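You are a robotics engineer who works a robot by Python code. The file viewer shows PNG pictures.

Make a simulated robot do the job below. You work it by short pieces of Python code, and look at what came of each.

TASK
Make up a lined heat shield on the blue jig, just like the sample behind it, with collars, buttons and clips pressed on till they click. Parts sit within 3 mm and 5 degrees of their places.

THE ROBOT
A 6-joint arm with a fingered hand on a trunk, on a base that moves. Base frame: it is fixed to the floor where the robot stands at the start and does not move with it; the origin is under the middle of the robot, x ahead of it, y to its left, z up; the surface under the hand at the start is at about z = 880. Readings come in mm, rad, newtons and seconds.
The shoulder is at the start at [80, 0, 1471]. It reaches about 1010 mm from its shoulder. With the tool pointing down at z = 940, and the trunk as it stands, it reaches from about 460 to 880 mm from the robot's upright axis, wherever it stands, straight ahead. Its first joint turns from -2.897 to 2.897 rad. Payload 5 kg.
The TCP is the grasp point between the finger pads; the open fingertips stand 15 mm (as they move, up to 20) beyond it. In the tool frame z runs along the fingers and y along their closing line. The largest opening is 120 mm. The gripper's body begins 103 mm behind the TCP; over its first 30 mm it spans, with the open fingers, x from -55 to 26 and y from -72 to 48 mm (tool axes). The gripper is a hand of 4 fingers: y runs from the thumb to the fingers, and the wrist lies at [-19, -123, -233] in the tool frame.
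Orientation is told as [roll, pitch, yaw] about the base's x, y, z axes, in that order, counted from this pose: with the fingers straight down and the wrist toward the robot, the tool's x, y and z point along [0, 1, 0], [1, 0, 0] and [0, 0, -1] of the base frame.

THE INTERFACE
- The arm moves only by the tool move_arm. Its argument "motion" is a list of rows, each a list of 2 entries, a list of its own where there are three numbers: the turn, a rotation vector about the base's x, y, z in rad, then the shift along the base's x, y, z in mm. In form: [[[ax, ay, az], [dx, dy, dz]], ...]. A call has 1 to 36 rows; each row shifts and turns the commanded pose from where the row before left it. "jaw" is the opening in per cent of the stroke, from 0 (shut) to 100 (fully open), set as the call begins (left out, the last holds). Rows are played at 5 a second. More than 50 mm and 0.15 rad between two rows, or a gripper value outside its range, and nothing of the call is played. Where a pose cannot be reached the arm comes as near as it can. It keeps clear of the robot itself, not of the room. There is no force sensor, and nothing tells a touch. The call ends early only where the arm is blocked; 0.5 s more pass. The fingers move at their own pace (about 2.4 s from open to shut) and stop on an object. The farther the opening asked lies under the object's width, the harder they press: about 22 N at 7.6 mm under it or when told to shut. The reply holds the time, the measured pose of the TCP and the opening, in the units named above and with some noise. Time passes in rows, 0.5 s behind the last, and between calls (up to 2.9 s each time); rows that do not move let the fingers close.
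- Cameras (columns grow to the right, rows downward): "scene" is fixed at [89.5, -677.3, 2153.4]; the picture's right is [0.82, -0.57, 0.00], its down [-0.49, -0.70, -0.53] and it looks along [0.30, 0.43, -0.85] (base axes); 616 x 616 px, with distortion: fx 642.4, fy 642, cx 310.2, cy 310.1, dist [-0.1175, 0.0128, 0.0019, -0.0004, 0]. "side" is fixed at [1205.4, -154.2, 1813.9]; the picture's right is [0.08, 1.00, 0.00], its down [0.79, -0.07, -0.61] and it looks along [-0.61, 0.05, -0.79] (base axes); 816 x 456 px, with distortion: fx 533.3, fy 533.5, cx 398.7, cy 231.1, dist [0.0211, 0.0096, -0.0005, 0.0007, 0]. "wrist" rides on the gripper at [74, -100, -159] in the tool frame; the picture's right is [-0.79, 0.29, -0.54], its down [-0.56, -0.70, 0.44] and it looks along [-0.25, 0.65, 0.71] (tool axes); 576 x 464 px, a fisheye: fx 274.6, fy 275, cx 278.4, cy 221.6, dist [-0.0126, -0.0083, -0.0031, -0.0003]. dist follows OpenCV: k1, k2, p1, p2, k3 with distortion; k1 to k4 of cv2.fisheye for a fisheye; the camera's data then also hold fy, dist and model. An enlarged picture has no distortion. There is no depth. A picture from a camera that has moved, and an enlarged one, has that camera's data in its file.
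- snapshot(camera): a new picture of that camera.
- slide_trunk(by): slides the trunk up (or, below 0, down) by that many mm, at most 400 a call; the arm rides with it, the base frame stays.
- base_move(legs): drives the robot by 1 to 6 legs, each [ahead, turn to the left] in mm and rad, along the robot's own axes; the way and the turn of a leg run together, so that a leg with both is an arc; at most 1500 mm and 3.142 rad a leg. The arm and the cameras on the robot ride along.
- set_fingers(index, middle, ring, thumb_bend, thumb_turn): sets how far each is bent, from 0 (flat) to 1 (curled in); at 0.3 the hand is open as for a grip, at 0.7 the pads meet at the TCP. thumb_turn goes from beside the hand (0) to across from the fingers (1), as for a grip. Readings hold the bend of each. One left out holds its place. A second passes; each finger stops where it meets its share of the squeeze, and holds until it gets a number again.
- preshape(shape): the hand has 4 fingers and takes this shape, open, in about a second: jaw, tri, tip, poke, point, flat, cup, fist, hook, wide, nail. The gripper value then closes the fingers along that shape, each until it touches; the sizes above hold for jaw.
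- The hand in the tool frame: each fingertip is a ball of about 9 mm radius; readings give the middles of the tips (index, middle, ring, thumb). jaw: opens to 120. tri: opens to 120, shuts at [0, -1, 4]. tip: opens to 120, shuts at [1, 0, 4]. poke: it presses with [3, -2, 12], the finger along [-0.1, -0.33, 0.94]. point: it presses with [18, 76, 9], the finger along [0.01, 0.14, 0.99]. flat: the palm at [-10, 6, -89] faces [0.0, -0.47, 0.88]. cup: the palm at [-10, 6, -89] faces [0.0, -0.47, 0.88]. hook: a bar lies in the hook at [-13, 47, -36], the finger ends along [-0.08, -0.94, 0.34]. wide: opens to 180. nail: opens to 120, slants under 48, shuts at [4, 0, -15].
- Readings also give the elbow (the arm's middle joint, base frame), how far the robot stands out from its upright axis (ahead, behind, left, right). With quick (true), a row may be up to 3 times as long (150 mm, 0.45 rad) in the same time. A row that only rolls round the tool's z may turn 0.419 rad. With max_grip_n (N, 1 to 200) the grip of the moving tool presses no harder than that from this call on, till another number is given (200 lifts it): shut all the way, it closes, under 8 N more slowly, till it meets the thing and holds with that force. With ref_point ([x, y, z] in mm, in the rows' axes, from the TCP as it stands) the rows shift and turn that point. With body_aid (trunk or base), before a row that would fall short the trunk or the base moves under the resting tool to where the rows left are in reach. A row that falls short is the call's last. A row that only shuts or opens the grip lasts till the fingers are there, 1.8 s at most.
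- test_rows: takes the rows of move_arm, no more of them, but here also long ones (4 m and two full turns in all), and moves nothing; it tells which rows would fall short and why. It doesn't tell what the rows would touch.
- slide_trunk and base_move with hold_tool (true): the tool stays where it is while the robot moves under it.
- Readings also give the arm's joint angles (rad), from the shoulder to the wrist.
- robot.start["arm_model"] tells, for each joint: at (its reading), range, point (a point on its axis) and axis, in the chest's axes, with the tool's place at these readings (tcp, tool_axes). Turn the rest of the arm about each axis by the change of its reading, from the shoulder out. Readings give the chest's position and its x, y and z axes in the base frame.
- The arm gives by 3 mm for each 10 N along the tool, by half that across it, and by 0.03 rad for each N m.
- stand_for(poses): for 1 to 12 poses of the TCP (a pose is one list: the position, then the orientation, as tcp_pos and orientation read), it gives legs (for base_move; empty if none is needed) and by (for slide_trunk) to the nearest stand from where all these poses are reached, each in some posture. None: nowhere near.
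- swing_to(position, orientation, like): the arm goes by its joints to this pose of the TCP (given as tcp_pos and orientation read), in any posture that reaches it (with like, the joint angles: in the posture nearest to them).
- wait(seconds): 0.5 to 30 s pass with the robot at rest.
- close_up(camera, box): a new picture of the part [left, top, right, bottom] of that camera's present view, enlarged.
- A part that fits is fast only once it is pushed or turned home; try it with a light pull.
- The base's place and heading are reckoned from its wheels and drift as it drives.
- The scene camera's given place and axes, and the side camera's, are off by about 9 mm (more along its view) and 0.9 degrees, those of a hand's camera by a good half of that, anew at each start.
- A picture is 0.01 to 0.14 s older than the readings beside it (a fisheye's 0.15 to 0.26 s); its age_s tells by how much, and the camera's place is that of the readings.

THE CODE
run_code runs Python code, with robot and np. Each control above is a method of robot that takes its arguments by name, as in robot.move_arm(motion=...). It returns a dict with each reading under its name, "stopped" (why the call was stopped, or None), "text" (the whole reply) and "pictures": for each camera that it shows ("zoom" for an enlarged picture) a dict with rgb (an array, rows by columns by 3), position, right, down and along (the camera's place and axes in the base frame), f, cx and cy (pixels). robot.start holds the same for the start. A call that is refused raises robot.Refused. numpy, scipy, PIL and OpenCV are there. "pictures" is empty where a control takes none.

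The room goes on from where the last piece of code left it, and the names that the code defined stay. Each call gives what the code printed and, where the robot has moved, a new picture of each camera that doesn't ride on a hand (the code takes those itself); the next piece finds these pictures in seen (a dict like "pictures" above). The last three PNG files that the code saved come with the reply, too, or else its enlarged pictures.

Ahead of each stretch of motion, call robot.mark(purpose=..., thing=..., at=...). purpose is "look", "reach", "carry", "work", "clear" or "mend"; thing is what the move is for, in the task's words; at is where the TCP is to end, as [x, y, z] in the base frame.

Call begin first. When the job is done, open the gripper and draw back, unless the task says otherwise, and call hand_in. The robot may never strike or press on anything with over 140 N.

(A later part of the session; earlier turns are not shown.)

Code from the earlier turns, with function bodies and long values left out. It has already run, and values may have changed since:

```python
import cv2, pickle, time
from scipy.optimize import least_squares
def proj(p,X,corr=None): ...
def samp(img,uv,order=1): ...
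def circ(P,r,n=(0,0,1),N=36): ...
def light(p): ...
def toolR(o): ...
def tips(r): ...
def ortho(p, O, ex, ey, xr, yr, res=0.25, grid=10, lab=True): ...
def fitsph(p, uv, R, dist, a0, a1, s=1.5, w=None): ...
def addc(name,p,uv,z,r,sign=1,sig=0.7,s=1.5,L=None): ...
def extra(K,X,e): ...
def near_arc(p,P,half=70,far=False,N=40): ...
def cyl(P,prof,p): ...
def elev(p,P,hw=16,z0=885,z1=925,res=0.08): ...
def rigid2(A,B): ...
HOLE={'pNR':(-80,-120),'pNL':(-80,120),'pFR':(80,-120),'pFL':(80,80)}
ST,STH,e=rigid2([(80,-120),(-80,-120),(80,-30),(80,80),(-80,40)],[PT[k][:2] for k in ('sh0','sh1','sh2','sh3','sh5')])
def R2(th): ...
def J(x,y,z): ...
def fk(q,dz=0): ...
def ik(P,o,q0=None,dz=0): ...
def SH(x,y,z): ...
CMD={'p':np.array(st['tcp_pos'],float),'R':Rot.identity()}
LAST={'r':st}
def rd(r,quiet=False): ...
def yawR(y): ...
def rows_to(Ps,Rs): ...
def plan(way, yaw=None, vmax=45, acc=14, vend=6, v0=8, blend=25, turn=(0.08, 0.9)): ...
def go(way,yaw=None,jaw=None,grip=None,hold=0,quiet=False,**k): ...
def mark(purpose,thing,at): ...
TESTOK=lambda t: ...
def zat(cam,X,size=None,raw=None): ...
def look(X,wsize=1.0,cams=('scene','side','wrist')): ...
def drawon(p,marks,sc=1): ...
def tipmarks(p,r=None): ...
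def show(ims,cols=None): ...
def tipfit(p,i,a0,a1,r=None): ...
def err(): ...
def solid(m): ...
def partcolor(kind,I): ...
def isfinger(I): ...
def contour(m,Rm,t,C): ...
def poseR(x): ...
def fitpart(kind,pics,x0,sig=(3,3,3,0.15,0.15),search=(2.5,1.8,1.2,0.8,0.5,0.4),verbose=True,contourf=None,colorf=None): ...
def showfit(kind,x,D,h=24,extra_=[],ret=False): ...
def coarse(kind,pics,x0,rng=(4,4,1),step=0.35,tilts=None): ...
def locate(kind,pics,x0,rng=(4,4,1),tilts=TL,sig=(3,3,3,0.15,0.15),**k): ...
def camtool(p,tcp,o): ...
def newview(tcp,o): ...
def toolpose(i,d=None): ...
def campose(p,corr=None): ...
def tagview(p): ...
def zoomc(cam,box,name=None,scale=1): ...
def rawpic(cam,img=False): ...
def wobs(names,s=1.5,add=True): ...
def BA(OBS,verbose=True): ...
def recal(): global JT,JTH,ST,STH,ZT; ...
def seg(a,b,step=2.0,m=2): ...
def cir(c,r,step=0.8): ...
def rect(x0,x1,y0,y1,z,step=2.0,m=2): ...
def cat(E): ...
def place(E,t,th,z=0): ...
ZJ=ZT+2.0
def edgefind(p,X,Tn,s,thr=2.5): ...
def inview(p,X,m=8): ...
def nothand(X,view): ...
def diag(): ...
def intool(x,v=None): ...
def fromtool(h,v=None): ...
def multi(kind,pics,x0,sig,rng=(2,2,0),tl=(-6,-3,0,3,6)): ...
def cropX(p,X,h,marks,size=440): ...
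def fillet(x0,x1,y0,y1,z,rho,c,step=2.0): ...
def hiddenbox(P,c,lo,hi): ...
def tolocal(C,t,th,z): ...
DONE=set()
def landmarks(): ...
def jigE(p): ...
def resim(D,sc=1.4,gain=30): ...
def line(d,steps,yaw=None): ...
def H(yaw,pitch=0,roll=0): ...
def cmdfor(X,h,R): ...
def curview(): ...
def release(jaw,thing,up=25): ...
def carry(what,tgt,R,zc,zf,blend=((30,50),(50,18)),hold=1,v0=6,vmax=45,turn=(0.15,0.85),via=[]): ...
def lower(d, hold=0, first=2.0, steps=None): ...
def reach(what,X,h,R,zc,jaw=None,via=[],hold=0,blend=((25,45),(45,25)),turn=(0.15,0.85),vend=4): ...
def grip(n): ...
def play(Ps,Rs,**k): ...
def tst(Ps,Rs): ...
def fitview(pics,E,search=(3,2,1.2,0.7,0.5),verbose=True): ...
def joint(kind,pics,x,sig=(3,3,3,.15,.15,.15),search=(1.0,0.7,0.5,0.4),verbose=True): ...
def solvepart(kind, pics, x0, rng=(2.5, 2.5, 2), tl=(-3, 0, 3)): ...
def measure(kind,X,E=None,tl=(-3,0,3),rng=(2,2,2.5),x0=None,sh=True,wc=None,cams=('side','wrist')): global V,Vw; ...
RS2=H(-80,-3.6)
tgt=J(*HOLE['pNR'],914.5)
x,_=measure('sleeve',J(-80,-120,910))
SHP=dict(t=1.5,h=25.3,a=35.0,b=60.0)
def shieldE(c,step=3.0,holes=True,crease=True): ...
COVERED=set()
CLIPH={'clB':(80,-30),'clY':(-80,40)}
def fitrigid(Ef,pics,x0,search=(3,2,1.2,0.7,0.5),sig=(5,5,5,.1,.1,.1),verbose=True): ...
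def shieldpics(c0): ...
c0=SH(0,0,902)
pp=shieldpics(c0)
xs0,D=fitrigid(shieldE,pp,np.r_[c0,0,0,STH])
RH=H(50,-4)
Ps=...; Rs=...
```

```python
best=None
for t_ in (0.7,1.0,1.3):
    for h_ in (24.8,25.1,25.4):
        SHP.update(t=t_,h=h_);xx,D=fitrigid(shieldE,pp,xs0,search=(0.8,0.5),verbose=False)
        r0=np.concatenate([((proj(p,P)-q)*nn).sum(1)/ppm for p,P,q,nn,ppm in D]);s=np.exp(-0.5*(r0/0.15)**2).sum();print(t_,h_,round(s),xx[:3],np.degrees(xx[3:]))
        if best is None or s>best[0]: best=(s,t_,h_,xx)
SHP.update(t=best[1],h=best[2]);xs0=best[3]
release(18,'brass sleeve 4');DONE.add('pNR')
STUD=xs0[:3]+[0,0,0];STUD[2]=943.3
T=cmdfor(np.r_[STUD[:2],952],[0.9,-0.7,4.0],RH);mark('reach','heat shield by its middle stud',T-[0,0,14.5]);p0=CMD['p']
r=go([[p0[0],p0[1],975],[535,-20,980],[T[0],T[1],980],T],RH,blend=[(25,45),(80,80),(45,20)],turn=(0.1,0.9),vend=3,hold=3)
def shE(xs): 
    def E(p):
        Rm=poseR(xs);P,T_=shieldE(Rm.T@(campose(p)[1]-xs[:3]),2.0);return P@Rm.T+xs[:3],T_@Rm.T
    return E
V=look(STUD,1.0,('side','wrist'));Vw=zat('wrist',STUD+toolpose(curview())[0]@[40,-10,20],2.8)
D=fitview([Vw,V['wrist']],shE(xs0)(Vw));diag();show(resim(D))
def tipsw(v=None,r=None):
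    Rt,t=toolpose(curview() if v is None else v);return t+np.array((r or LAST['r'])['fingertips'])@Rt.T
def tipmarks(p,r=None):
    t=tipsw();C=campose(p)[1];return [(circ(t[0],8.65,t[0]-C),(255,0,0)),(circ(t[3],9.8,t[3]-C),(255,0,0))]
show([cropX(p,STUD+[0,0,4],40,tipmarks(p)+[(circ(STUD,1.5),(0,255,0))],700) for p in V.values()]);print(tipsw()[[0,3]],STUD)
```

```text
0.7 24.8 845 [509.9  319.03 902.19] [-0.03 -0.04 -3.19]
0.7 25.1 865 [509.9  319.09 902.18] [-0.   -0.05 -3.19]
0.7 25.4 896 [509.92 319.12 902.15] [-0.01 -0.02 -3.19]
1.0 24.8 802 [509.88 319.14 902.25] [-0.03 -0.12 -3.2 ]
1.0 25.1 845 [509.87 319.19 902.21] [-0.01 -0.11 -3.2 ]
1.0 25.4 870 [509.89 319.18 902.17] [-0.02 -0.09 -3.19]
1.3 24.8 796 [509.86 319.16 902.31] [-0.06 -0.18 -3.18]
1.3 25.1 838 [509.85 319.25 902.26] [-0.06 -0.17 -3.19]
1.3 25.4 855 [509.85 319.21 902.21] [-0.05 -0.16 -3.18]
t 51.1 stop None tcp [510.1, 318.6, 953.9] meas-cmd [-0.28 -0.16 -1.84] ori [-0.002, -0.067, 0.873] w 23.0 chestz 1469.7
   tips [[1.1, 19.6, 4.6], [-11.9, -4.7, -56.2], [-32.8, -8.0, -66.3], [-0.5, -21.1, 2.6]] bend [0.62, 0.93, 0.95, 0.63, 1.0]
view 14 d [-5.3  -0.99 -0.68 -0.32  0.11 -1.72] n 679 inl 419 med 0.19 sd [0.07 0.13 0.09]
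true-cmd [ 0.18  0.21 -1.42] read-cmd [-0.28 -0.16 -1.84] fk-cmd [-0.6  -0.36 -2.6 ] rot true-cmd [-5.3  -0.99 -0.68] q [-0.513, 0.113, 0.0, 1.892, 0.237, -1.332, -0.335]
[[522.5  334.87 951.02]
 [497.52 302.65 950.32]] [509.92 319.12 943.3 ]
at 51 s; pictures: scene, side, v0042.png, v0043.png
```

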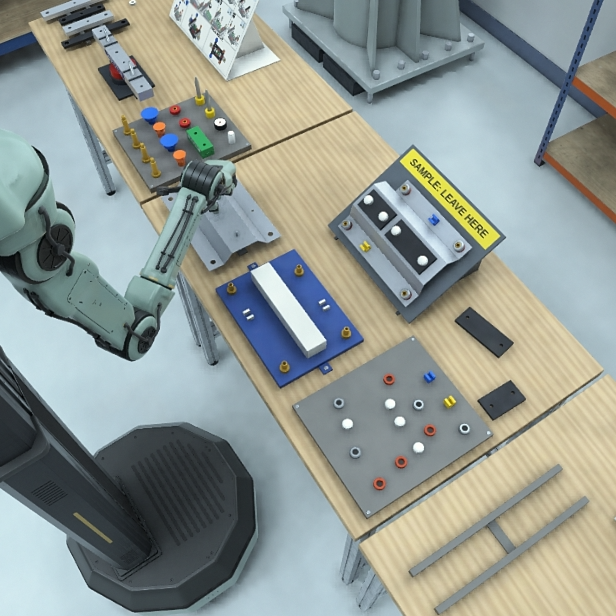

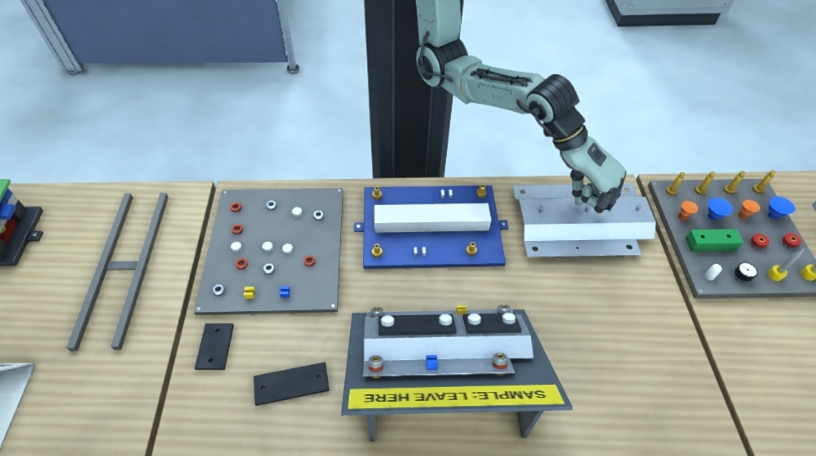

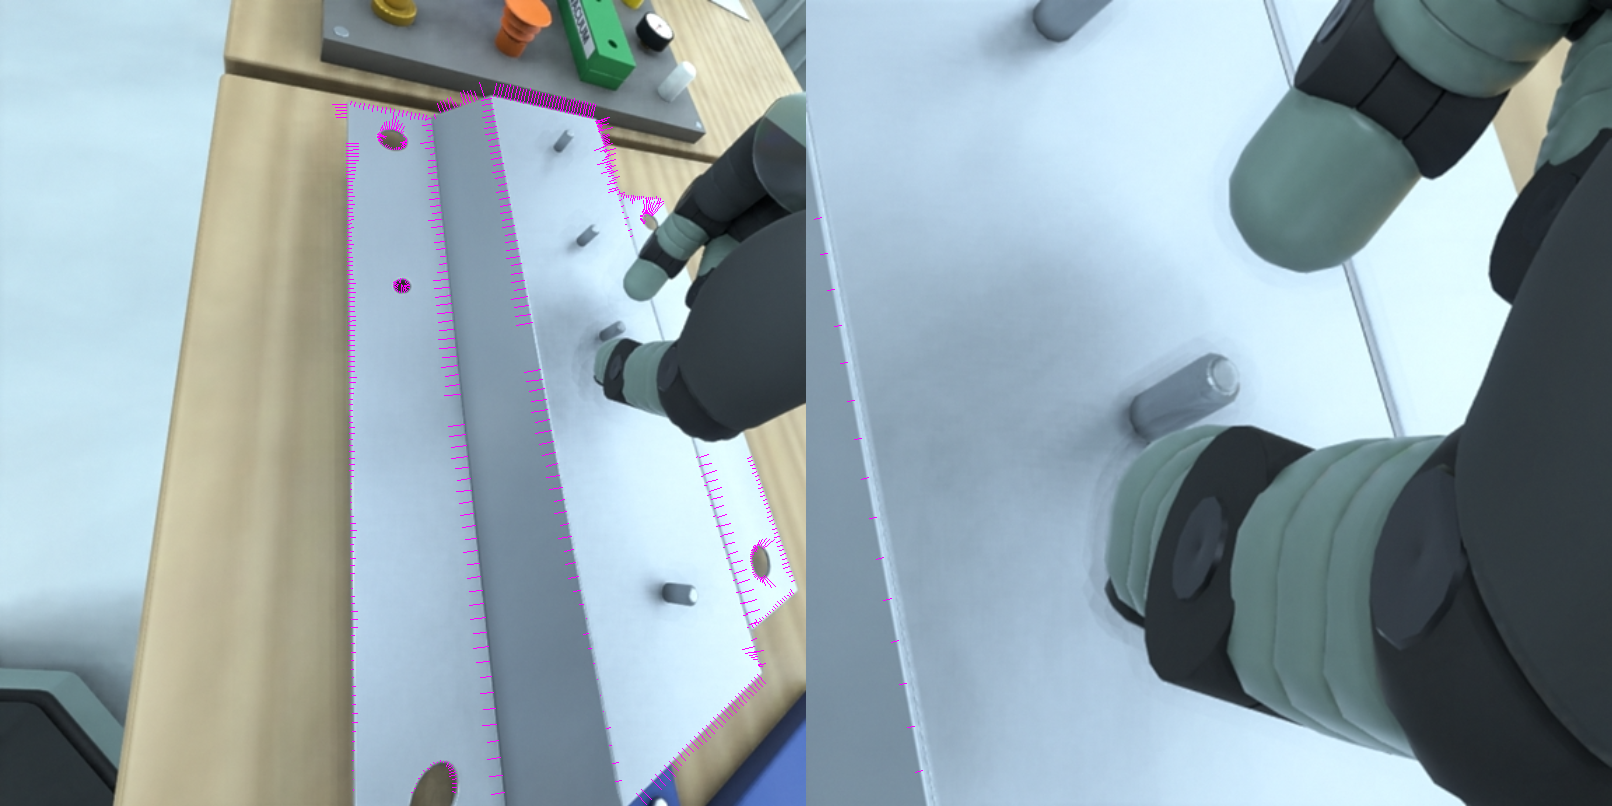

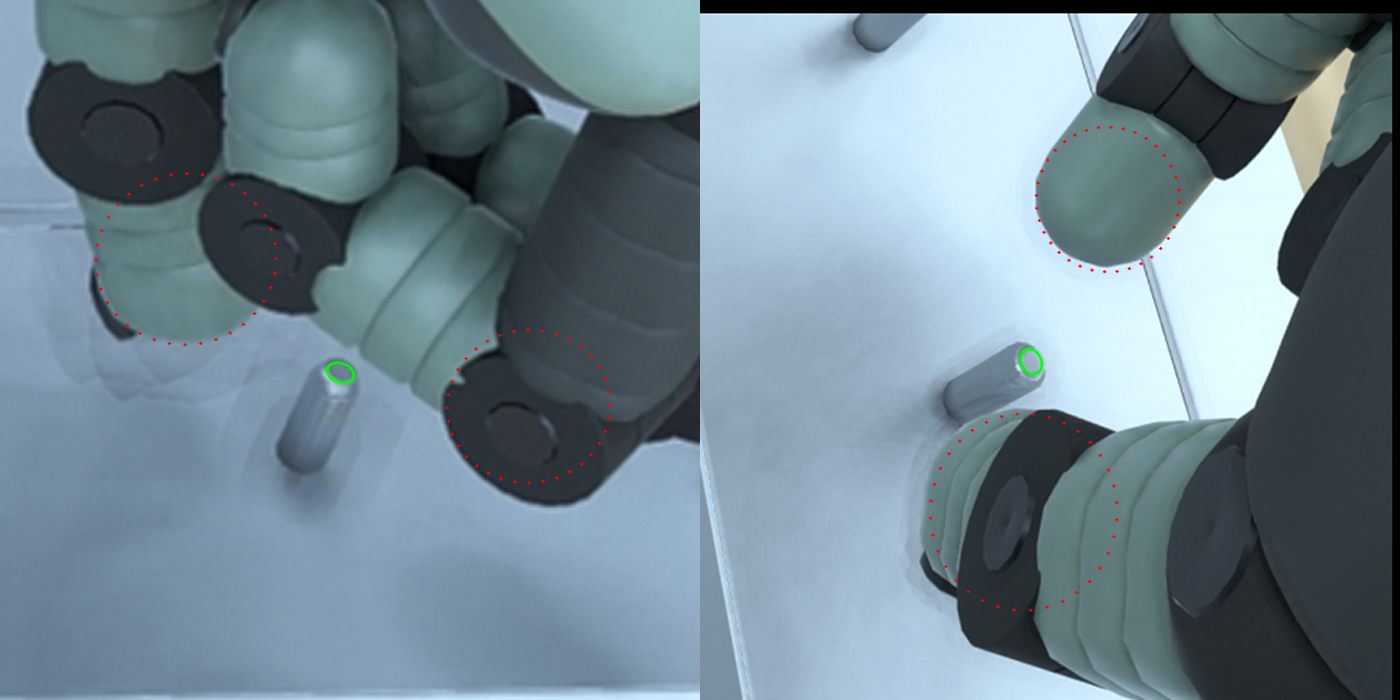

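```python
Rt,t=toolpose(curview());pc=t+Rt@[1.0,-0.5,4.0];d=np.r_[STUD[:2],937.6]-pc;print(pc,d)
r=lower(d,hold=3)
V=look(STUD,1.0,('side','wrist'));Vw=zat('wrist',STUD+toolpose(curview())[0]@[40,-10,20],2.8)
D=fitview([Vw,V['wrist']],shE(xs0)(Vw));diag()
show([cropX(p,STUD+[0,0,-4],40,tipmarks(p)+[(circ(STUD,1.5),(0,255,0))],700) for p in V.values()]);print(tipsw()[[0,3]],STUD)
Rt,t=toolpose(curview());print('stud in tool',Rt.T@(np.r_[STUD[:2],937.6]-t))
```

```text
[509.65 319.42 950.29] [  0.27  -0.3  -12.69]
t 52.6 stop None tcp [511.2, 319.4, 944.6] meas-cmd [0.55 0.94 1.55] ori [-0.002, -0.067, 0.873] w 23.0 chestz 1471.6
   tips [[1.1, 19.6, 4.6], [-11.9, -4.7, -56.2], [-32.8, -8.0, -66.3], [-0.5, -21.1, 2.6]] bend [0.62, 0.93, 0.95, 0.62, 1.0]
view 15 d [-3.75  0.61  0.76 -0.49  0.5   1.85] n 593 inl 386 med 0.2 sd [0.07 0.16 0.1 ]
true-cmd [0.01 0.6  2.15] read-cmd [0.55 0.94 1.55] fk-cmd [-0.47  0.98  2.01] rot true-cmd [-3.75  0.61  0.76] q [-0.515, 0.108, 0.0, 1.868, 0.237, -1.304, -0.34]
[[522.58 334.98 941.91]
 [497.64 302.72 941.2 ]] [509.92 319.12 943.3 ]
stud in tool [ 0.62 -0.93  7.55]
at 53 s; pictures: scene, side, v0044.png
```

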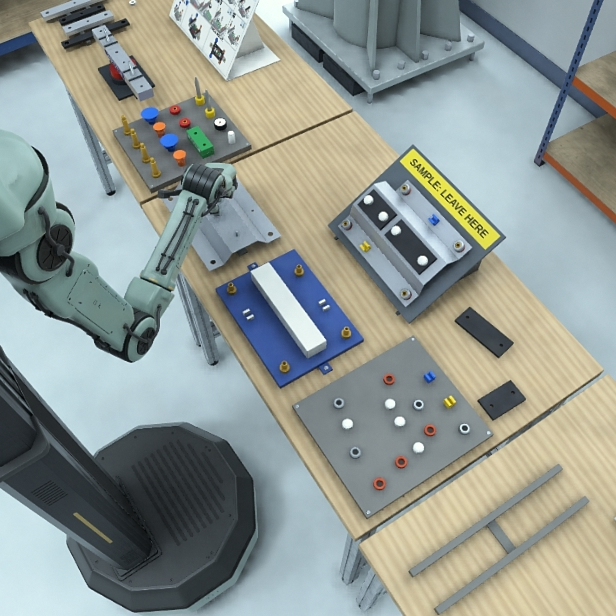

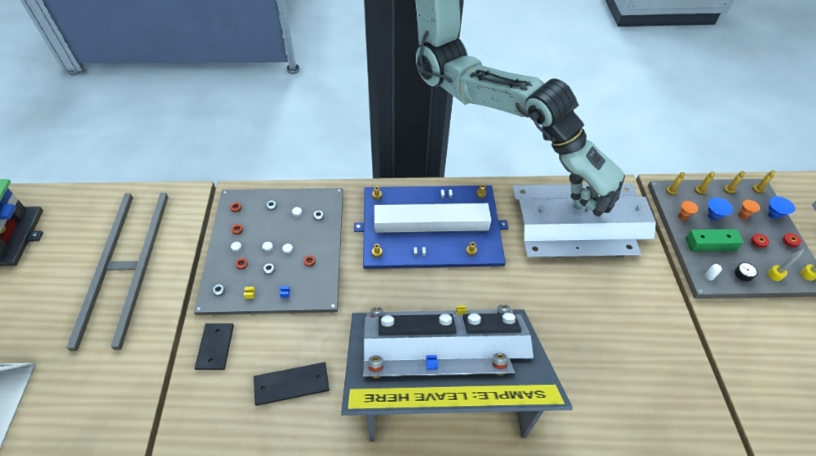

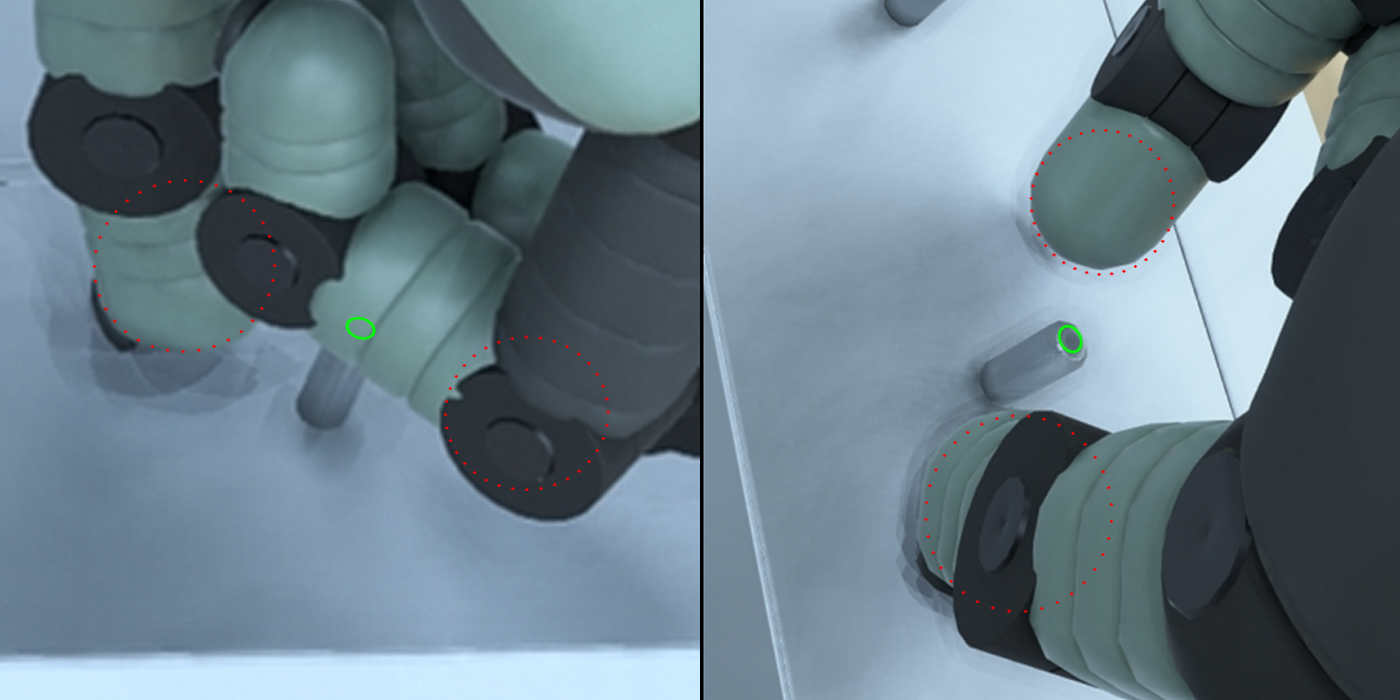

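```python
r=lower([0.1,-0.3,-3.6],hold=3,steps=[2,1.6])
V=look(STUD,1.0,('side','wrist'));Vw=zat('wrist',STUD+toolpose(curview())[0]@[40,-10,20],2.8)
D=fitview([Vw,V['wrist']],shE(xs0)(Vw));diag()
Rt,t=toolpose(curview());s_=Rt.T@(np.r_[STUD[:2],937.6]-t);print('stud in tool',s_)
ims=[cropX(p,STUD+[0,0,-4],40,tipmarks(p)+[(circ(STUD,1.5),(0,255,0))],600) for p in V.values()]
if s_[2]<5.2 and abs(s_[0]-1)<0.9:
    grip(200)
    V=look(STUD,1.0,('side','wrist'));Vw=zat('wrist',STUD+toolpose(curview())[0]@[40,-10,20],2.8)
    xs,D=fitrigid(shieldE,shieldpics(xs0[:3]),xs0);D=fitview([Vw,V['wrist']],shE(xs)(Vw));diag()
    ims+=[cropX(p,STUD+[0,0,-4],40,tipmarks(p)+[(circ(xs[:3]+poseR(xs)[:,2]*41.1,1.5),(0,255,0))],600) for p in V.values()]
show(ims,2)
```

```text
t 54.0 stop None tcp [511.3, 319.1, 944.4] meas-cmd [0.55 0.94 4.95] ori [-0.002, -0.067, 0.872] w 23.3 chestz 1470.9
   tips [[1.1, 19.6, 4.6], [-11.9, -4.7, -56.2], [-32.8, -8.0, -66.3], [-0.5, -21.1, 2.6]] bend [0.62, 0.93, 0.95, 0.62, 1.0]
view 16 d [-2.79  4.61 -1.47 -0.37  0.13  4.85] n 500 inl 293 med 0.22 sd [0.08 0.16 0.1 ]
true-cmd [0.13 0.23 5.15] read-cmd [0.55 0.94 4.95] fk-cmd [0.11 0.94 4.92] rot true-cmd [-2.79  4.61 -1.47] q [-0.513, 0.11, 0.0, 1.866, 0.239, -1.306, -0.342]
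stud in tool [ 1.19 -0.51  6.99]
at 54 s; pictures: scene, side, v0045.png
```

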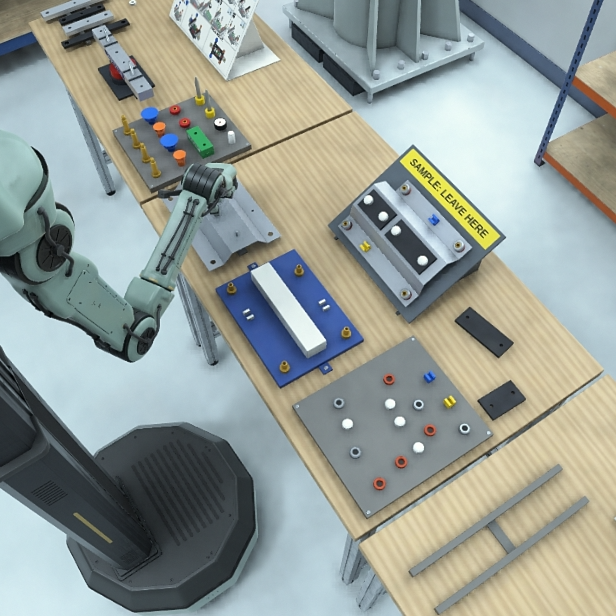

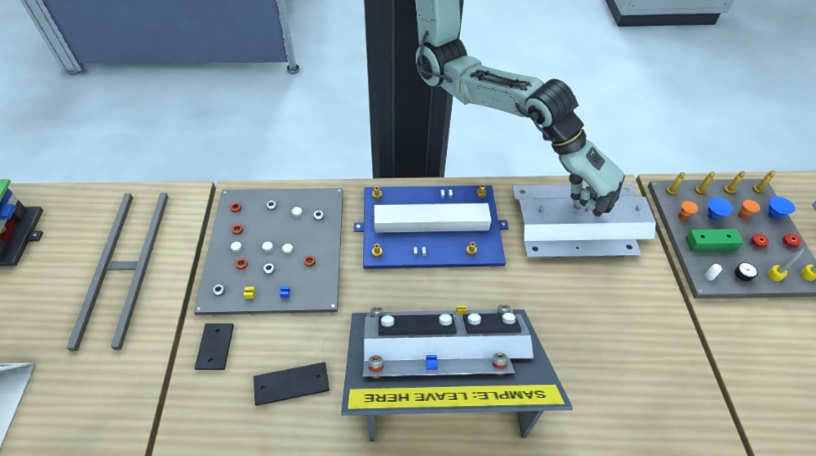

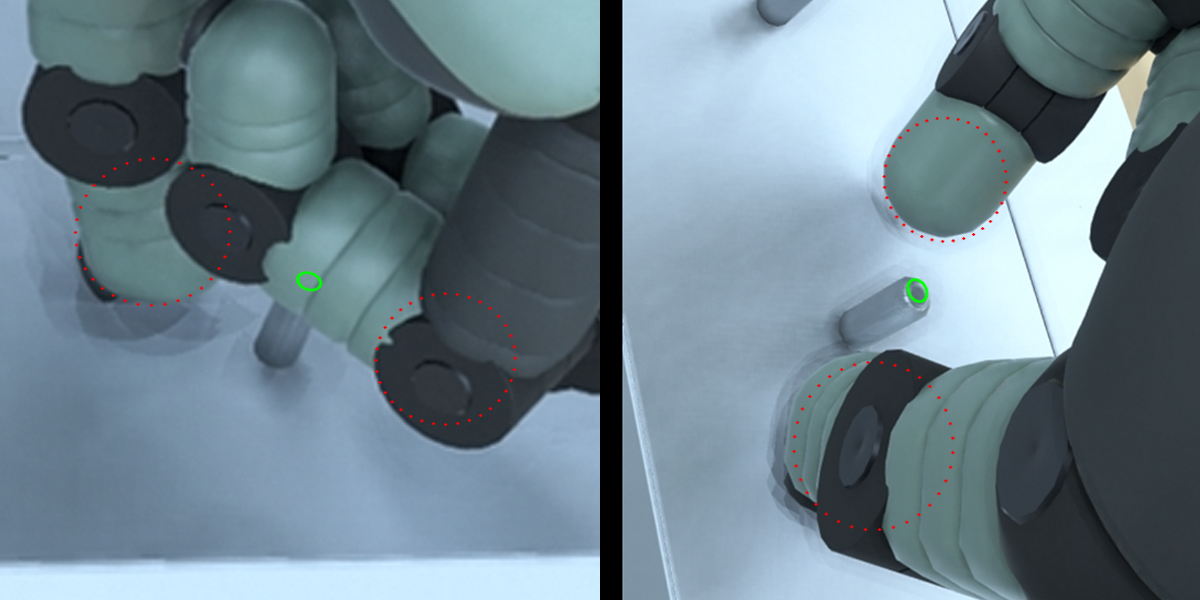

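```python
print(LAST['r']['text'])
xs,D=fitrigid(shieldE,shieldpics(xs0[:3]),xs0);print(xs0[:3],np.degrees(xs0[3:]))
tw=tipsw();print(tw)
p1=zat('wrist',tw[3]+[0,0,-8],0.85);p2=zat('side',STUD+[0,0,20]);p3=zat('scene',STUD+[0,0,20])
show([p1['rgb'],p3['rgb']]);show(cv2.resize(p2['rgb'],None,fx=2,fy=2,interpolation=cv2.INTER_CUBIC))
show(cv2.resize(rawpic('wrist',True)['rgb'],None,fx=2,fy=2,interpolation=cv2.INTER_CUBIC))
```

```text
clock: 54.0
tcp_pos: [511.3, 319.1, 944.4]
orientation: [-0.002, -0.067, 0.872]
width: 23.3
shape: tip
bend: [0.62, 0.93, 0.95, 0.62, 1.0]
fingertips: [[1.1, 19.6, 4.6], [-11.9, -4.7, -56.2], [-32.8, -8.0, -66.3], [-0.5, -21.1, 2.6]]
joint angles: [-0.513, 0.11, 0.0, 1.866, 0.239, -1.306, -0.342]
elbow: [154.9, 37.1, 1067.8]
joints allow a turn about the tool's z of: [1.92, -1.745]
trunk travel left (down, up): [-750.0, 90.0]
robot x, y, heading: [4.6, 4.5, 0.001]
stands out: [576.0, 296.0, 367.0, 338.0]
chest position: [-2.2, 0.6, 1470.9]
chest axes: [[1.0, 0.0, 0.0008], [0.0, 1.0, 0.0003], [-0.0008, -0.0003, 1.0]]
pose [509.93 319.03 902.17] [ 0.02 -0.02 -3.19] n [424, 305, 619] inl 910 med 0.17 sd [0.03 0.05 0.05] [0.02 0.03 0.02]
[509.92 319.12 902.15] [-0.01 -0.02 -3.19]
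[[ 522.82  334.29  941.28]
 [ 514.7   304.29 1000.36]
 [ 528.16  287.8  1010.19]
 [ 497.81  302.08  940.64]]
at 54 s; pictures: v0046.png, v0047.png, v0048.png
```

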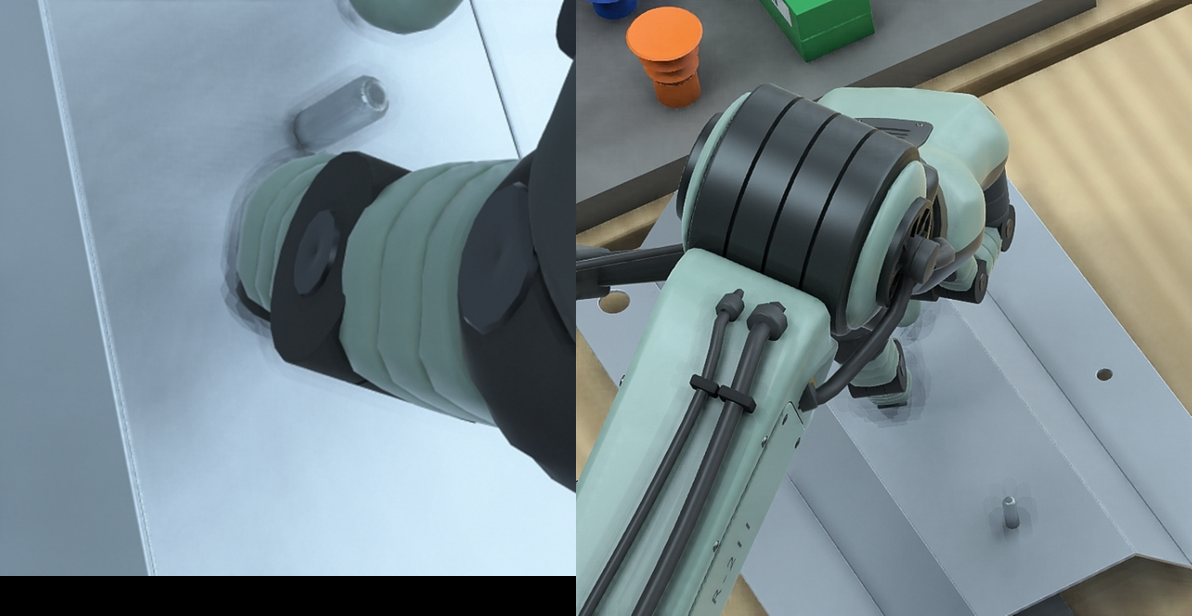

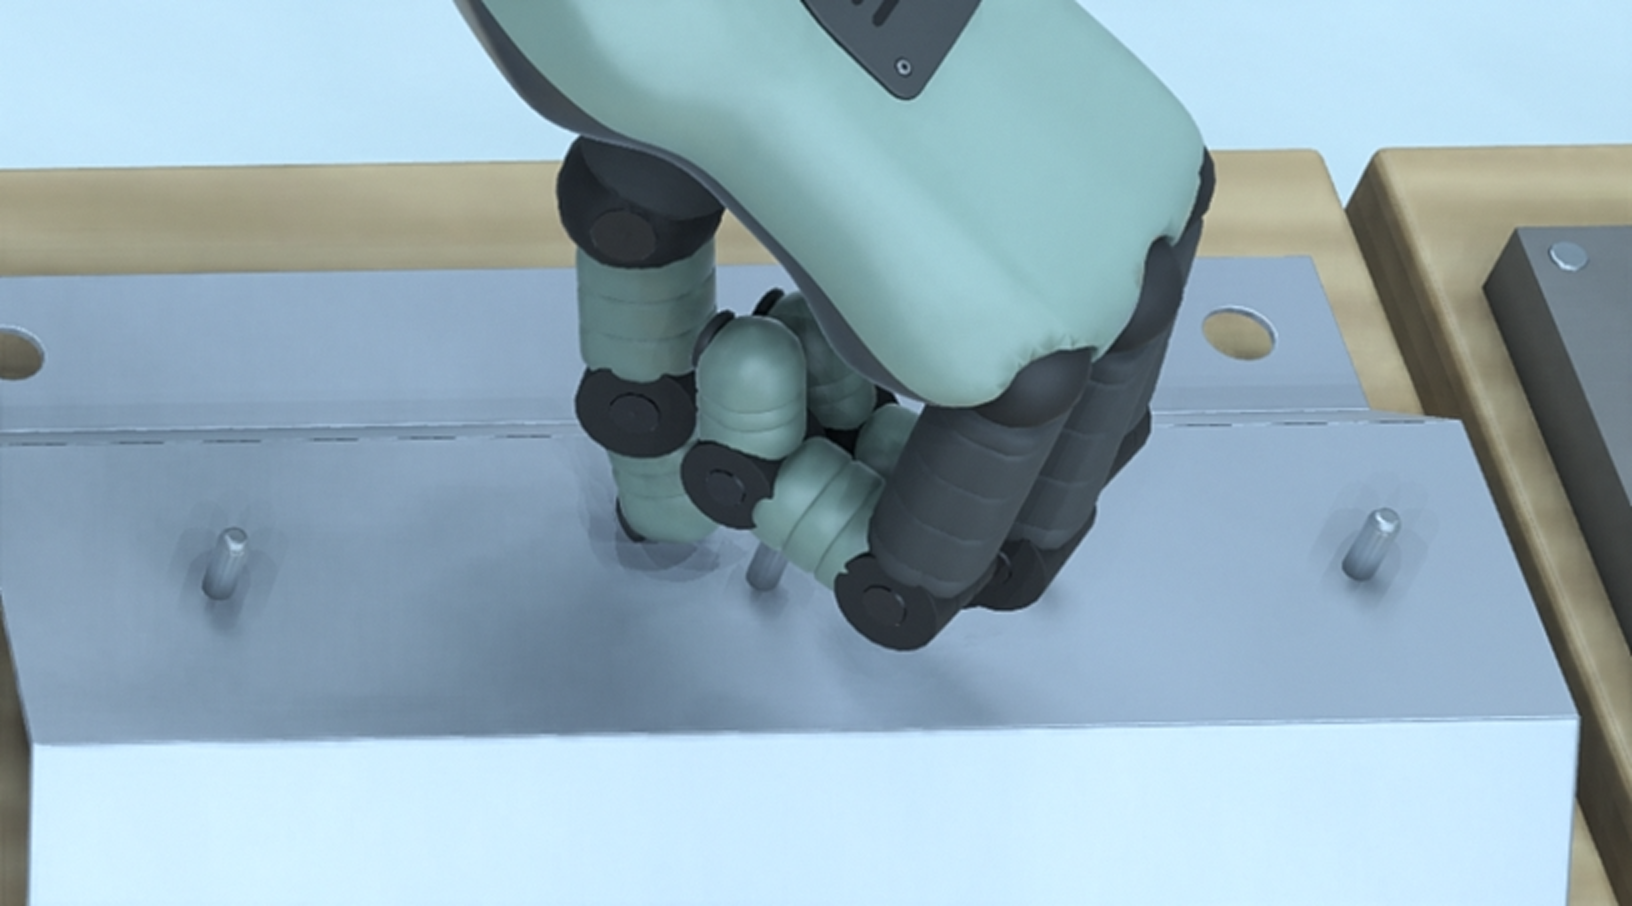

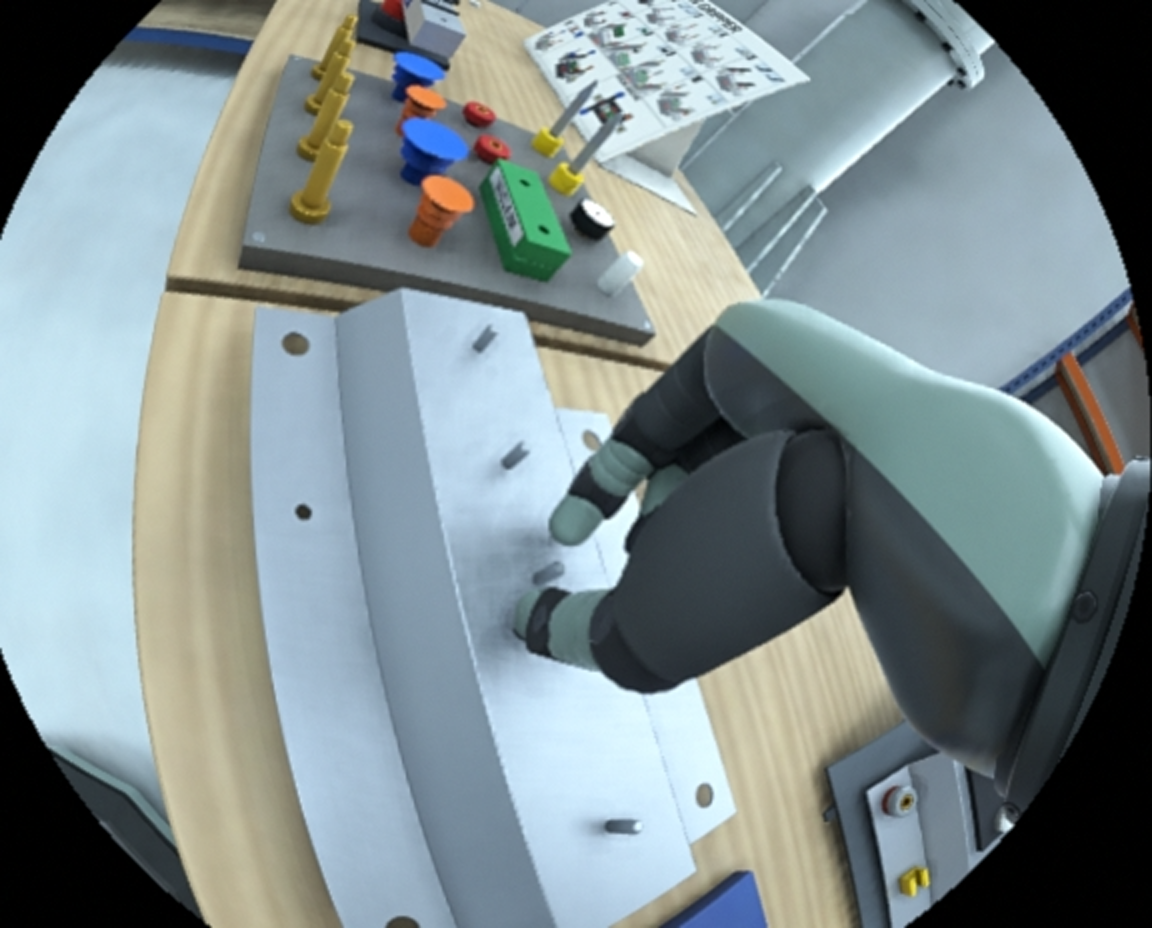

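```python
c=tw[3];mk=lambda p:[(circ(c,9.8,c-campose(p)[1]),(255,0,0)),(np.array([c,[c[0],c[1],927.55]]),(0,255,0))]
show([cropX(p,c+[0,0,-5],22,mk(p),590) for p in (p3,p2,p1)])
c=tw[0];show([cropX(p,c+[0,0,-5],22,mk(p),590) for p in (p3,p2,V['wrist'])])
```

```text
at 54 s; pictures: v0049.png, v0050.png
```

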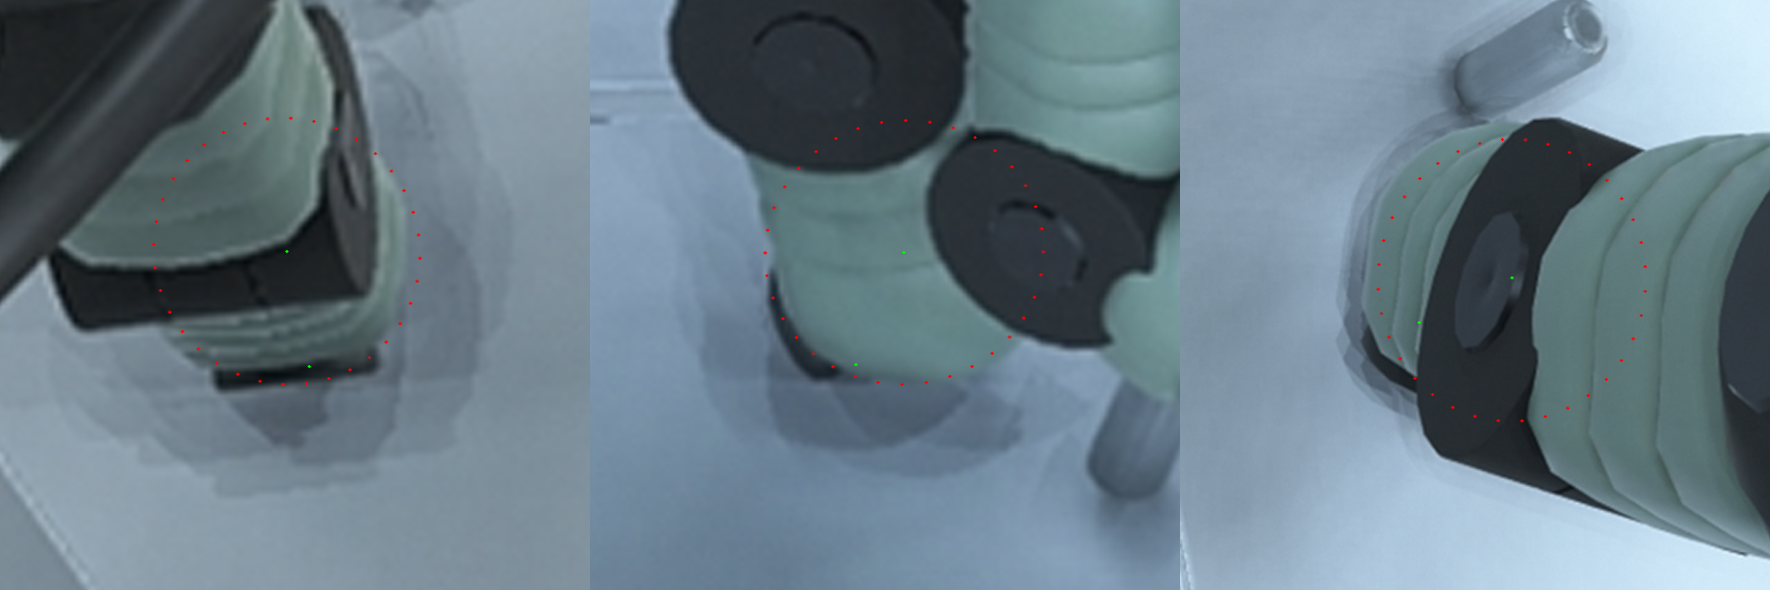

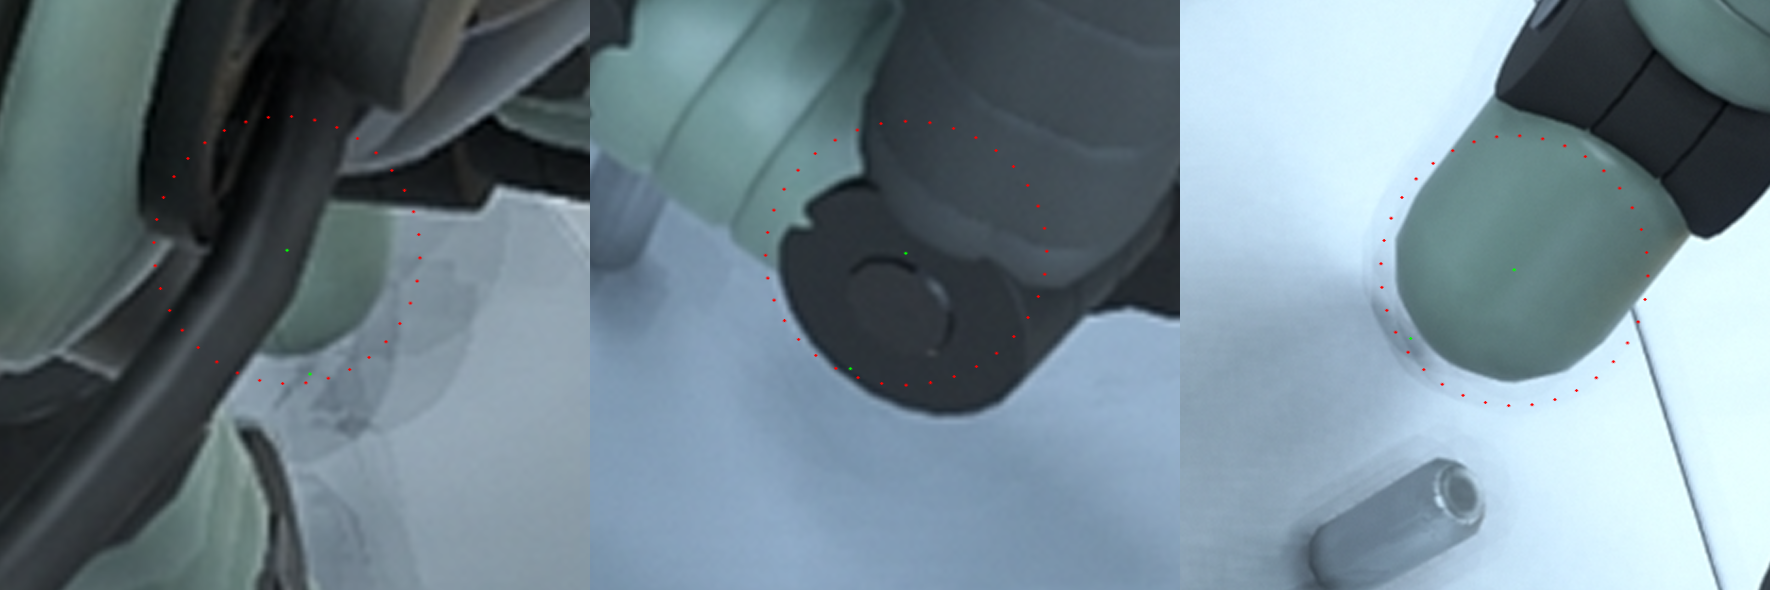

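```python
mark('mend','heat shield by its middle stud',CMD['p']+[0,0,16])
r=play(*line([0,0,16],[5,6,5]),test=False,quiet=True)
r=rd(robot.preshape(shape='nail'))
mark('reach','heat shield by its middle stud',CMD['p']-[0,0,30])
r=play(*line([0,0,-3],[1,1,1]),jaw=14,hold=7,test=False)
V=look(STUD+[0,0,15],1.0,('scene','side','wrist'));Vw=zat('wrist',STUD+toolpose(curview())[0]@[40,-10,20],2.8)
D=fitview([Vw,V['wrist']],shE(xs0)(Vw));diag();tw=tipsw();print(tw)
show([cropX(p,(tw[0]+tw[3])/2+[0,0,-5],42,tipmarks(p)+[(circ(STUD,1.5),(0,255,0))],590) for p in V.values()])
```

```text
t 56.0 stop None tcp [510.8, 318.6, 955.4] meas-cmd [ 0.05  0.44 -0.05] ori [-0.001, -0.067, 0.873] w 109.0 chestz 1469.6
   tips [[-0.1, 67.0, 4.0], [-11.9, -4.7, -56.2], [-32.8, -8.0, -66.3], [-0.2, -69.5, 3.3]] bend [0.31, 0.93, 0.95, 0.34, 0.97]
t 58.7 stop None tcp [510.7, 318.2, 951.6] meas-cmd [-0.05  0.04 -0.85] ori [-0.002, -0.066, 0.873] w 21.4 chestz 1469.6
   tips [[3.2, 18.6, -15.2], [-12.3, -3.9, -55.1], [-32.8, -8.0, -66.3], [3.0, -21.3, -16.3]] bend [0.73, 0.93, 0.95, 0.48, 1.0]
view 17 d [-5.59 -1.88 -0.91 -0.66  0.35 -0.85] n 630 inl 359 med 0.19 sd [0.07 0.13 0.09]
true-cmd [-0.16  0.45 -0.55] read-cmd [-0.05  0.04 -0.85] fk-cmd [-0.46  0.4  -1.33] rot true-cmd [-5.59 -1.88 -0.91] q [-0.513, 0.112, 0.0, 1.887, 0.237, -1.325, -0.337]
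[[ 519.36  334.15  968.29]
 [ 514.92  305.08 1006.68]
 [ 527.46  288.22 1017.68]
 [ 493.86  303.48  966.73]]
at 59 s; pictures: scene, side, v0051.png
```

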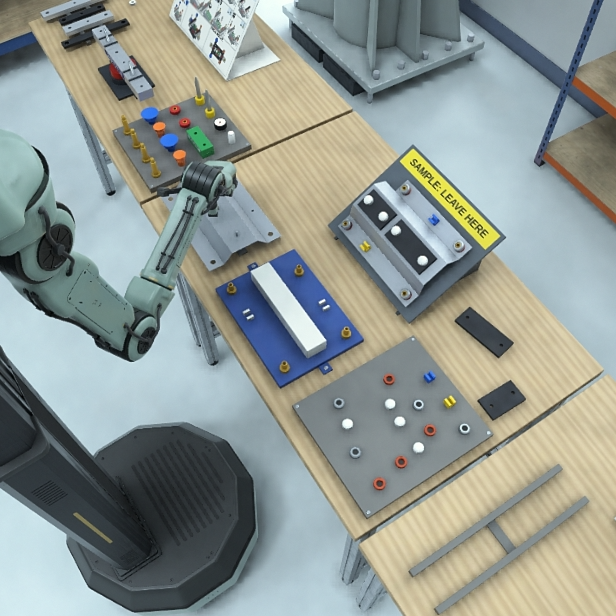

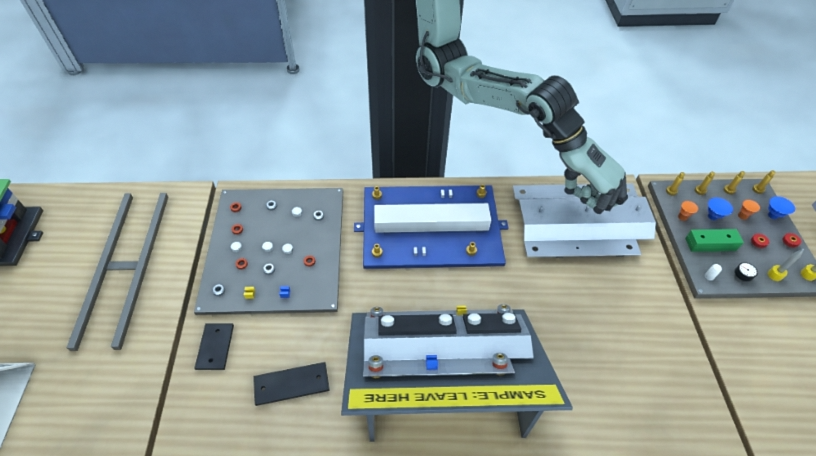

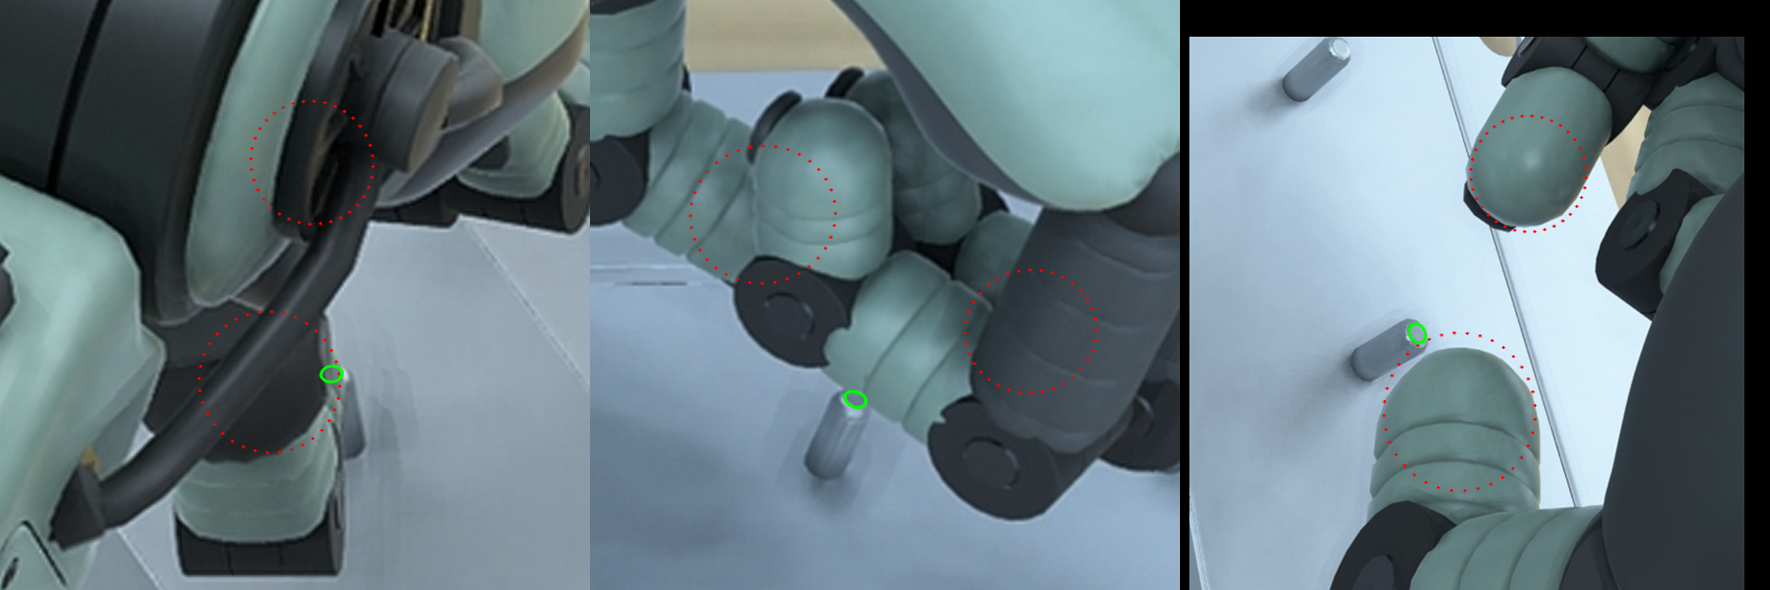

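```python
Rt,t=toolpose(curview());pc=t+Rt@[3.6,-0.4,-15.7];d=np.r_[STUD[:2],939.3]-pc;print(pc,d)
r=lower(d,hold=3,steps=[6,8,7,4,2,1.2])
def lookshield(xs_):
    global V,Vw
    c=xs_[:3]+poseR(xs_)[:,2]*38;V=look(c,1.0,('side','wrist'));Vw=zat('wrist',c+toolpose(curview())[0]@[40,-10,20],2.8)
    D=fitview([Vw,V['wrist']],shE(xs_)(Vw));diag();tw=tipsw();print('tips',tw[[0,3]]);Rt,t=toolpose(curview());top=xs_[:3]+poseR(xs_)[:,2]*41.15
    print('stud top in tool',Rt.T@(top-t));show([cropX(p,c,40,tipmarks(p)+[(circ(top,1.5),(0,255,0))],700) for p in V.values()])
lookshield(xs0)
```

```text
[506.84 319.87 967.52] [  3.08  -0.75 -28.22]
t 60.6 stop None tcp [514.3, 319.0, 925.1] meas-cmd [0.47 1.59 0.87] ori [-0.002, -0.067, 0.871] w 18.7 chestz 1469.6
   tips [[3.6, 18.5, -14.9], [-12.4, -4.0, -55.3], [-32.7, -8.3, -64.9], [2.8, -18.7, -17.2]] bend [0.73, 0.93, 0.95, 0.48, 1.0]
view 18 d [-6.2   1.6  -0.72 -0.12  0.29  0.27] n 489 inl 298 med 0.18 sd [0.07 0.18 0.13]
true-cmd [0.38 0.39 0.57] read-cmd [0.47 1.59 0.87] fk-cmd [-0.64  0.4  -0.91] rot true-cmd [-6.2   1.6  -0.72] q [-0.508, 0.099, 0.0, 1.819, 0.246, -1.248, -0.363]
tips [[522.68 333.54 940.84]
 [499.32 304.49 940.76]]
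stud top in tool [  4.1   -0.56 -18.59]
at 61 s; pictures: scene, side, v0052.png
```

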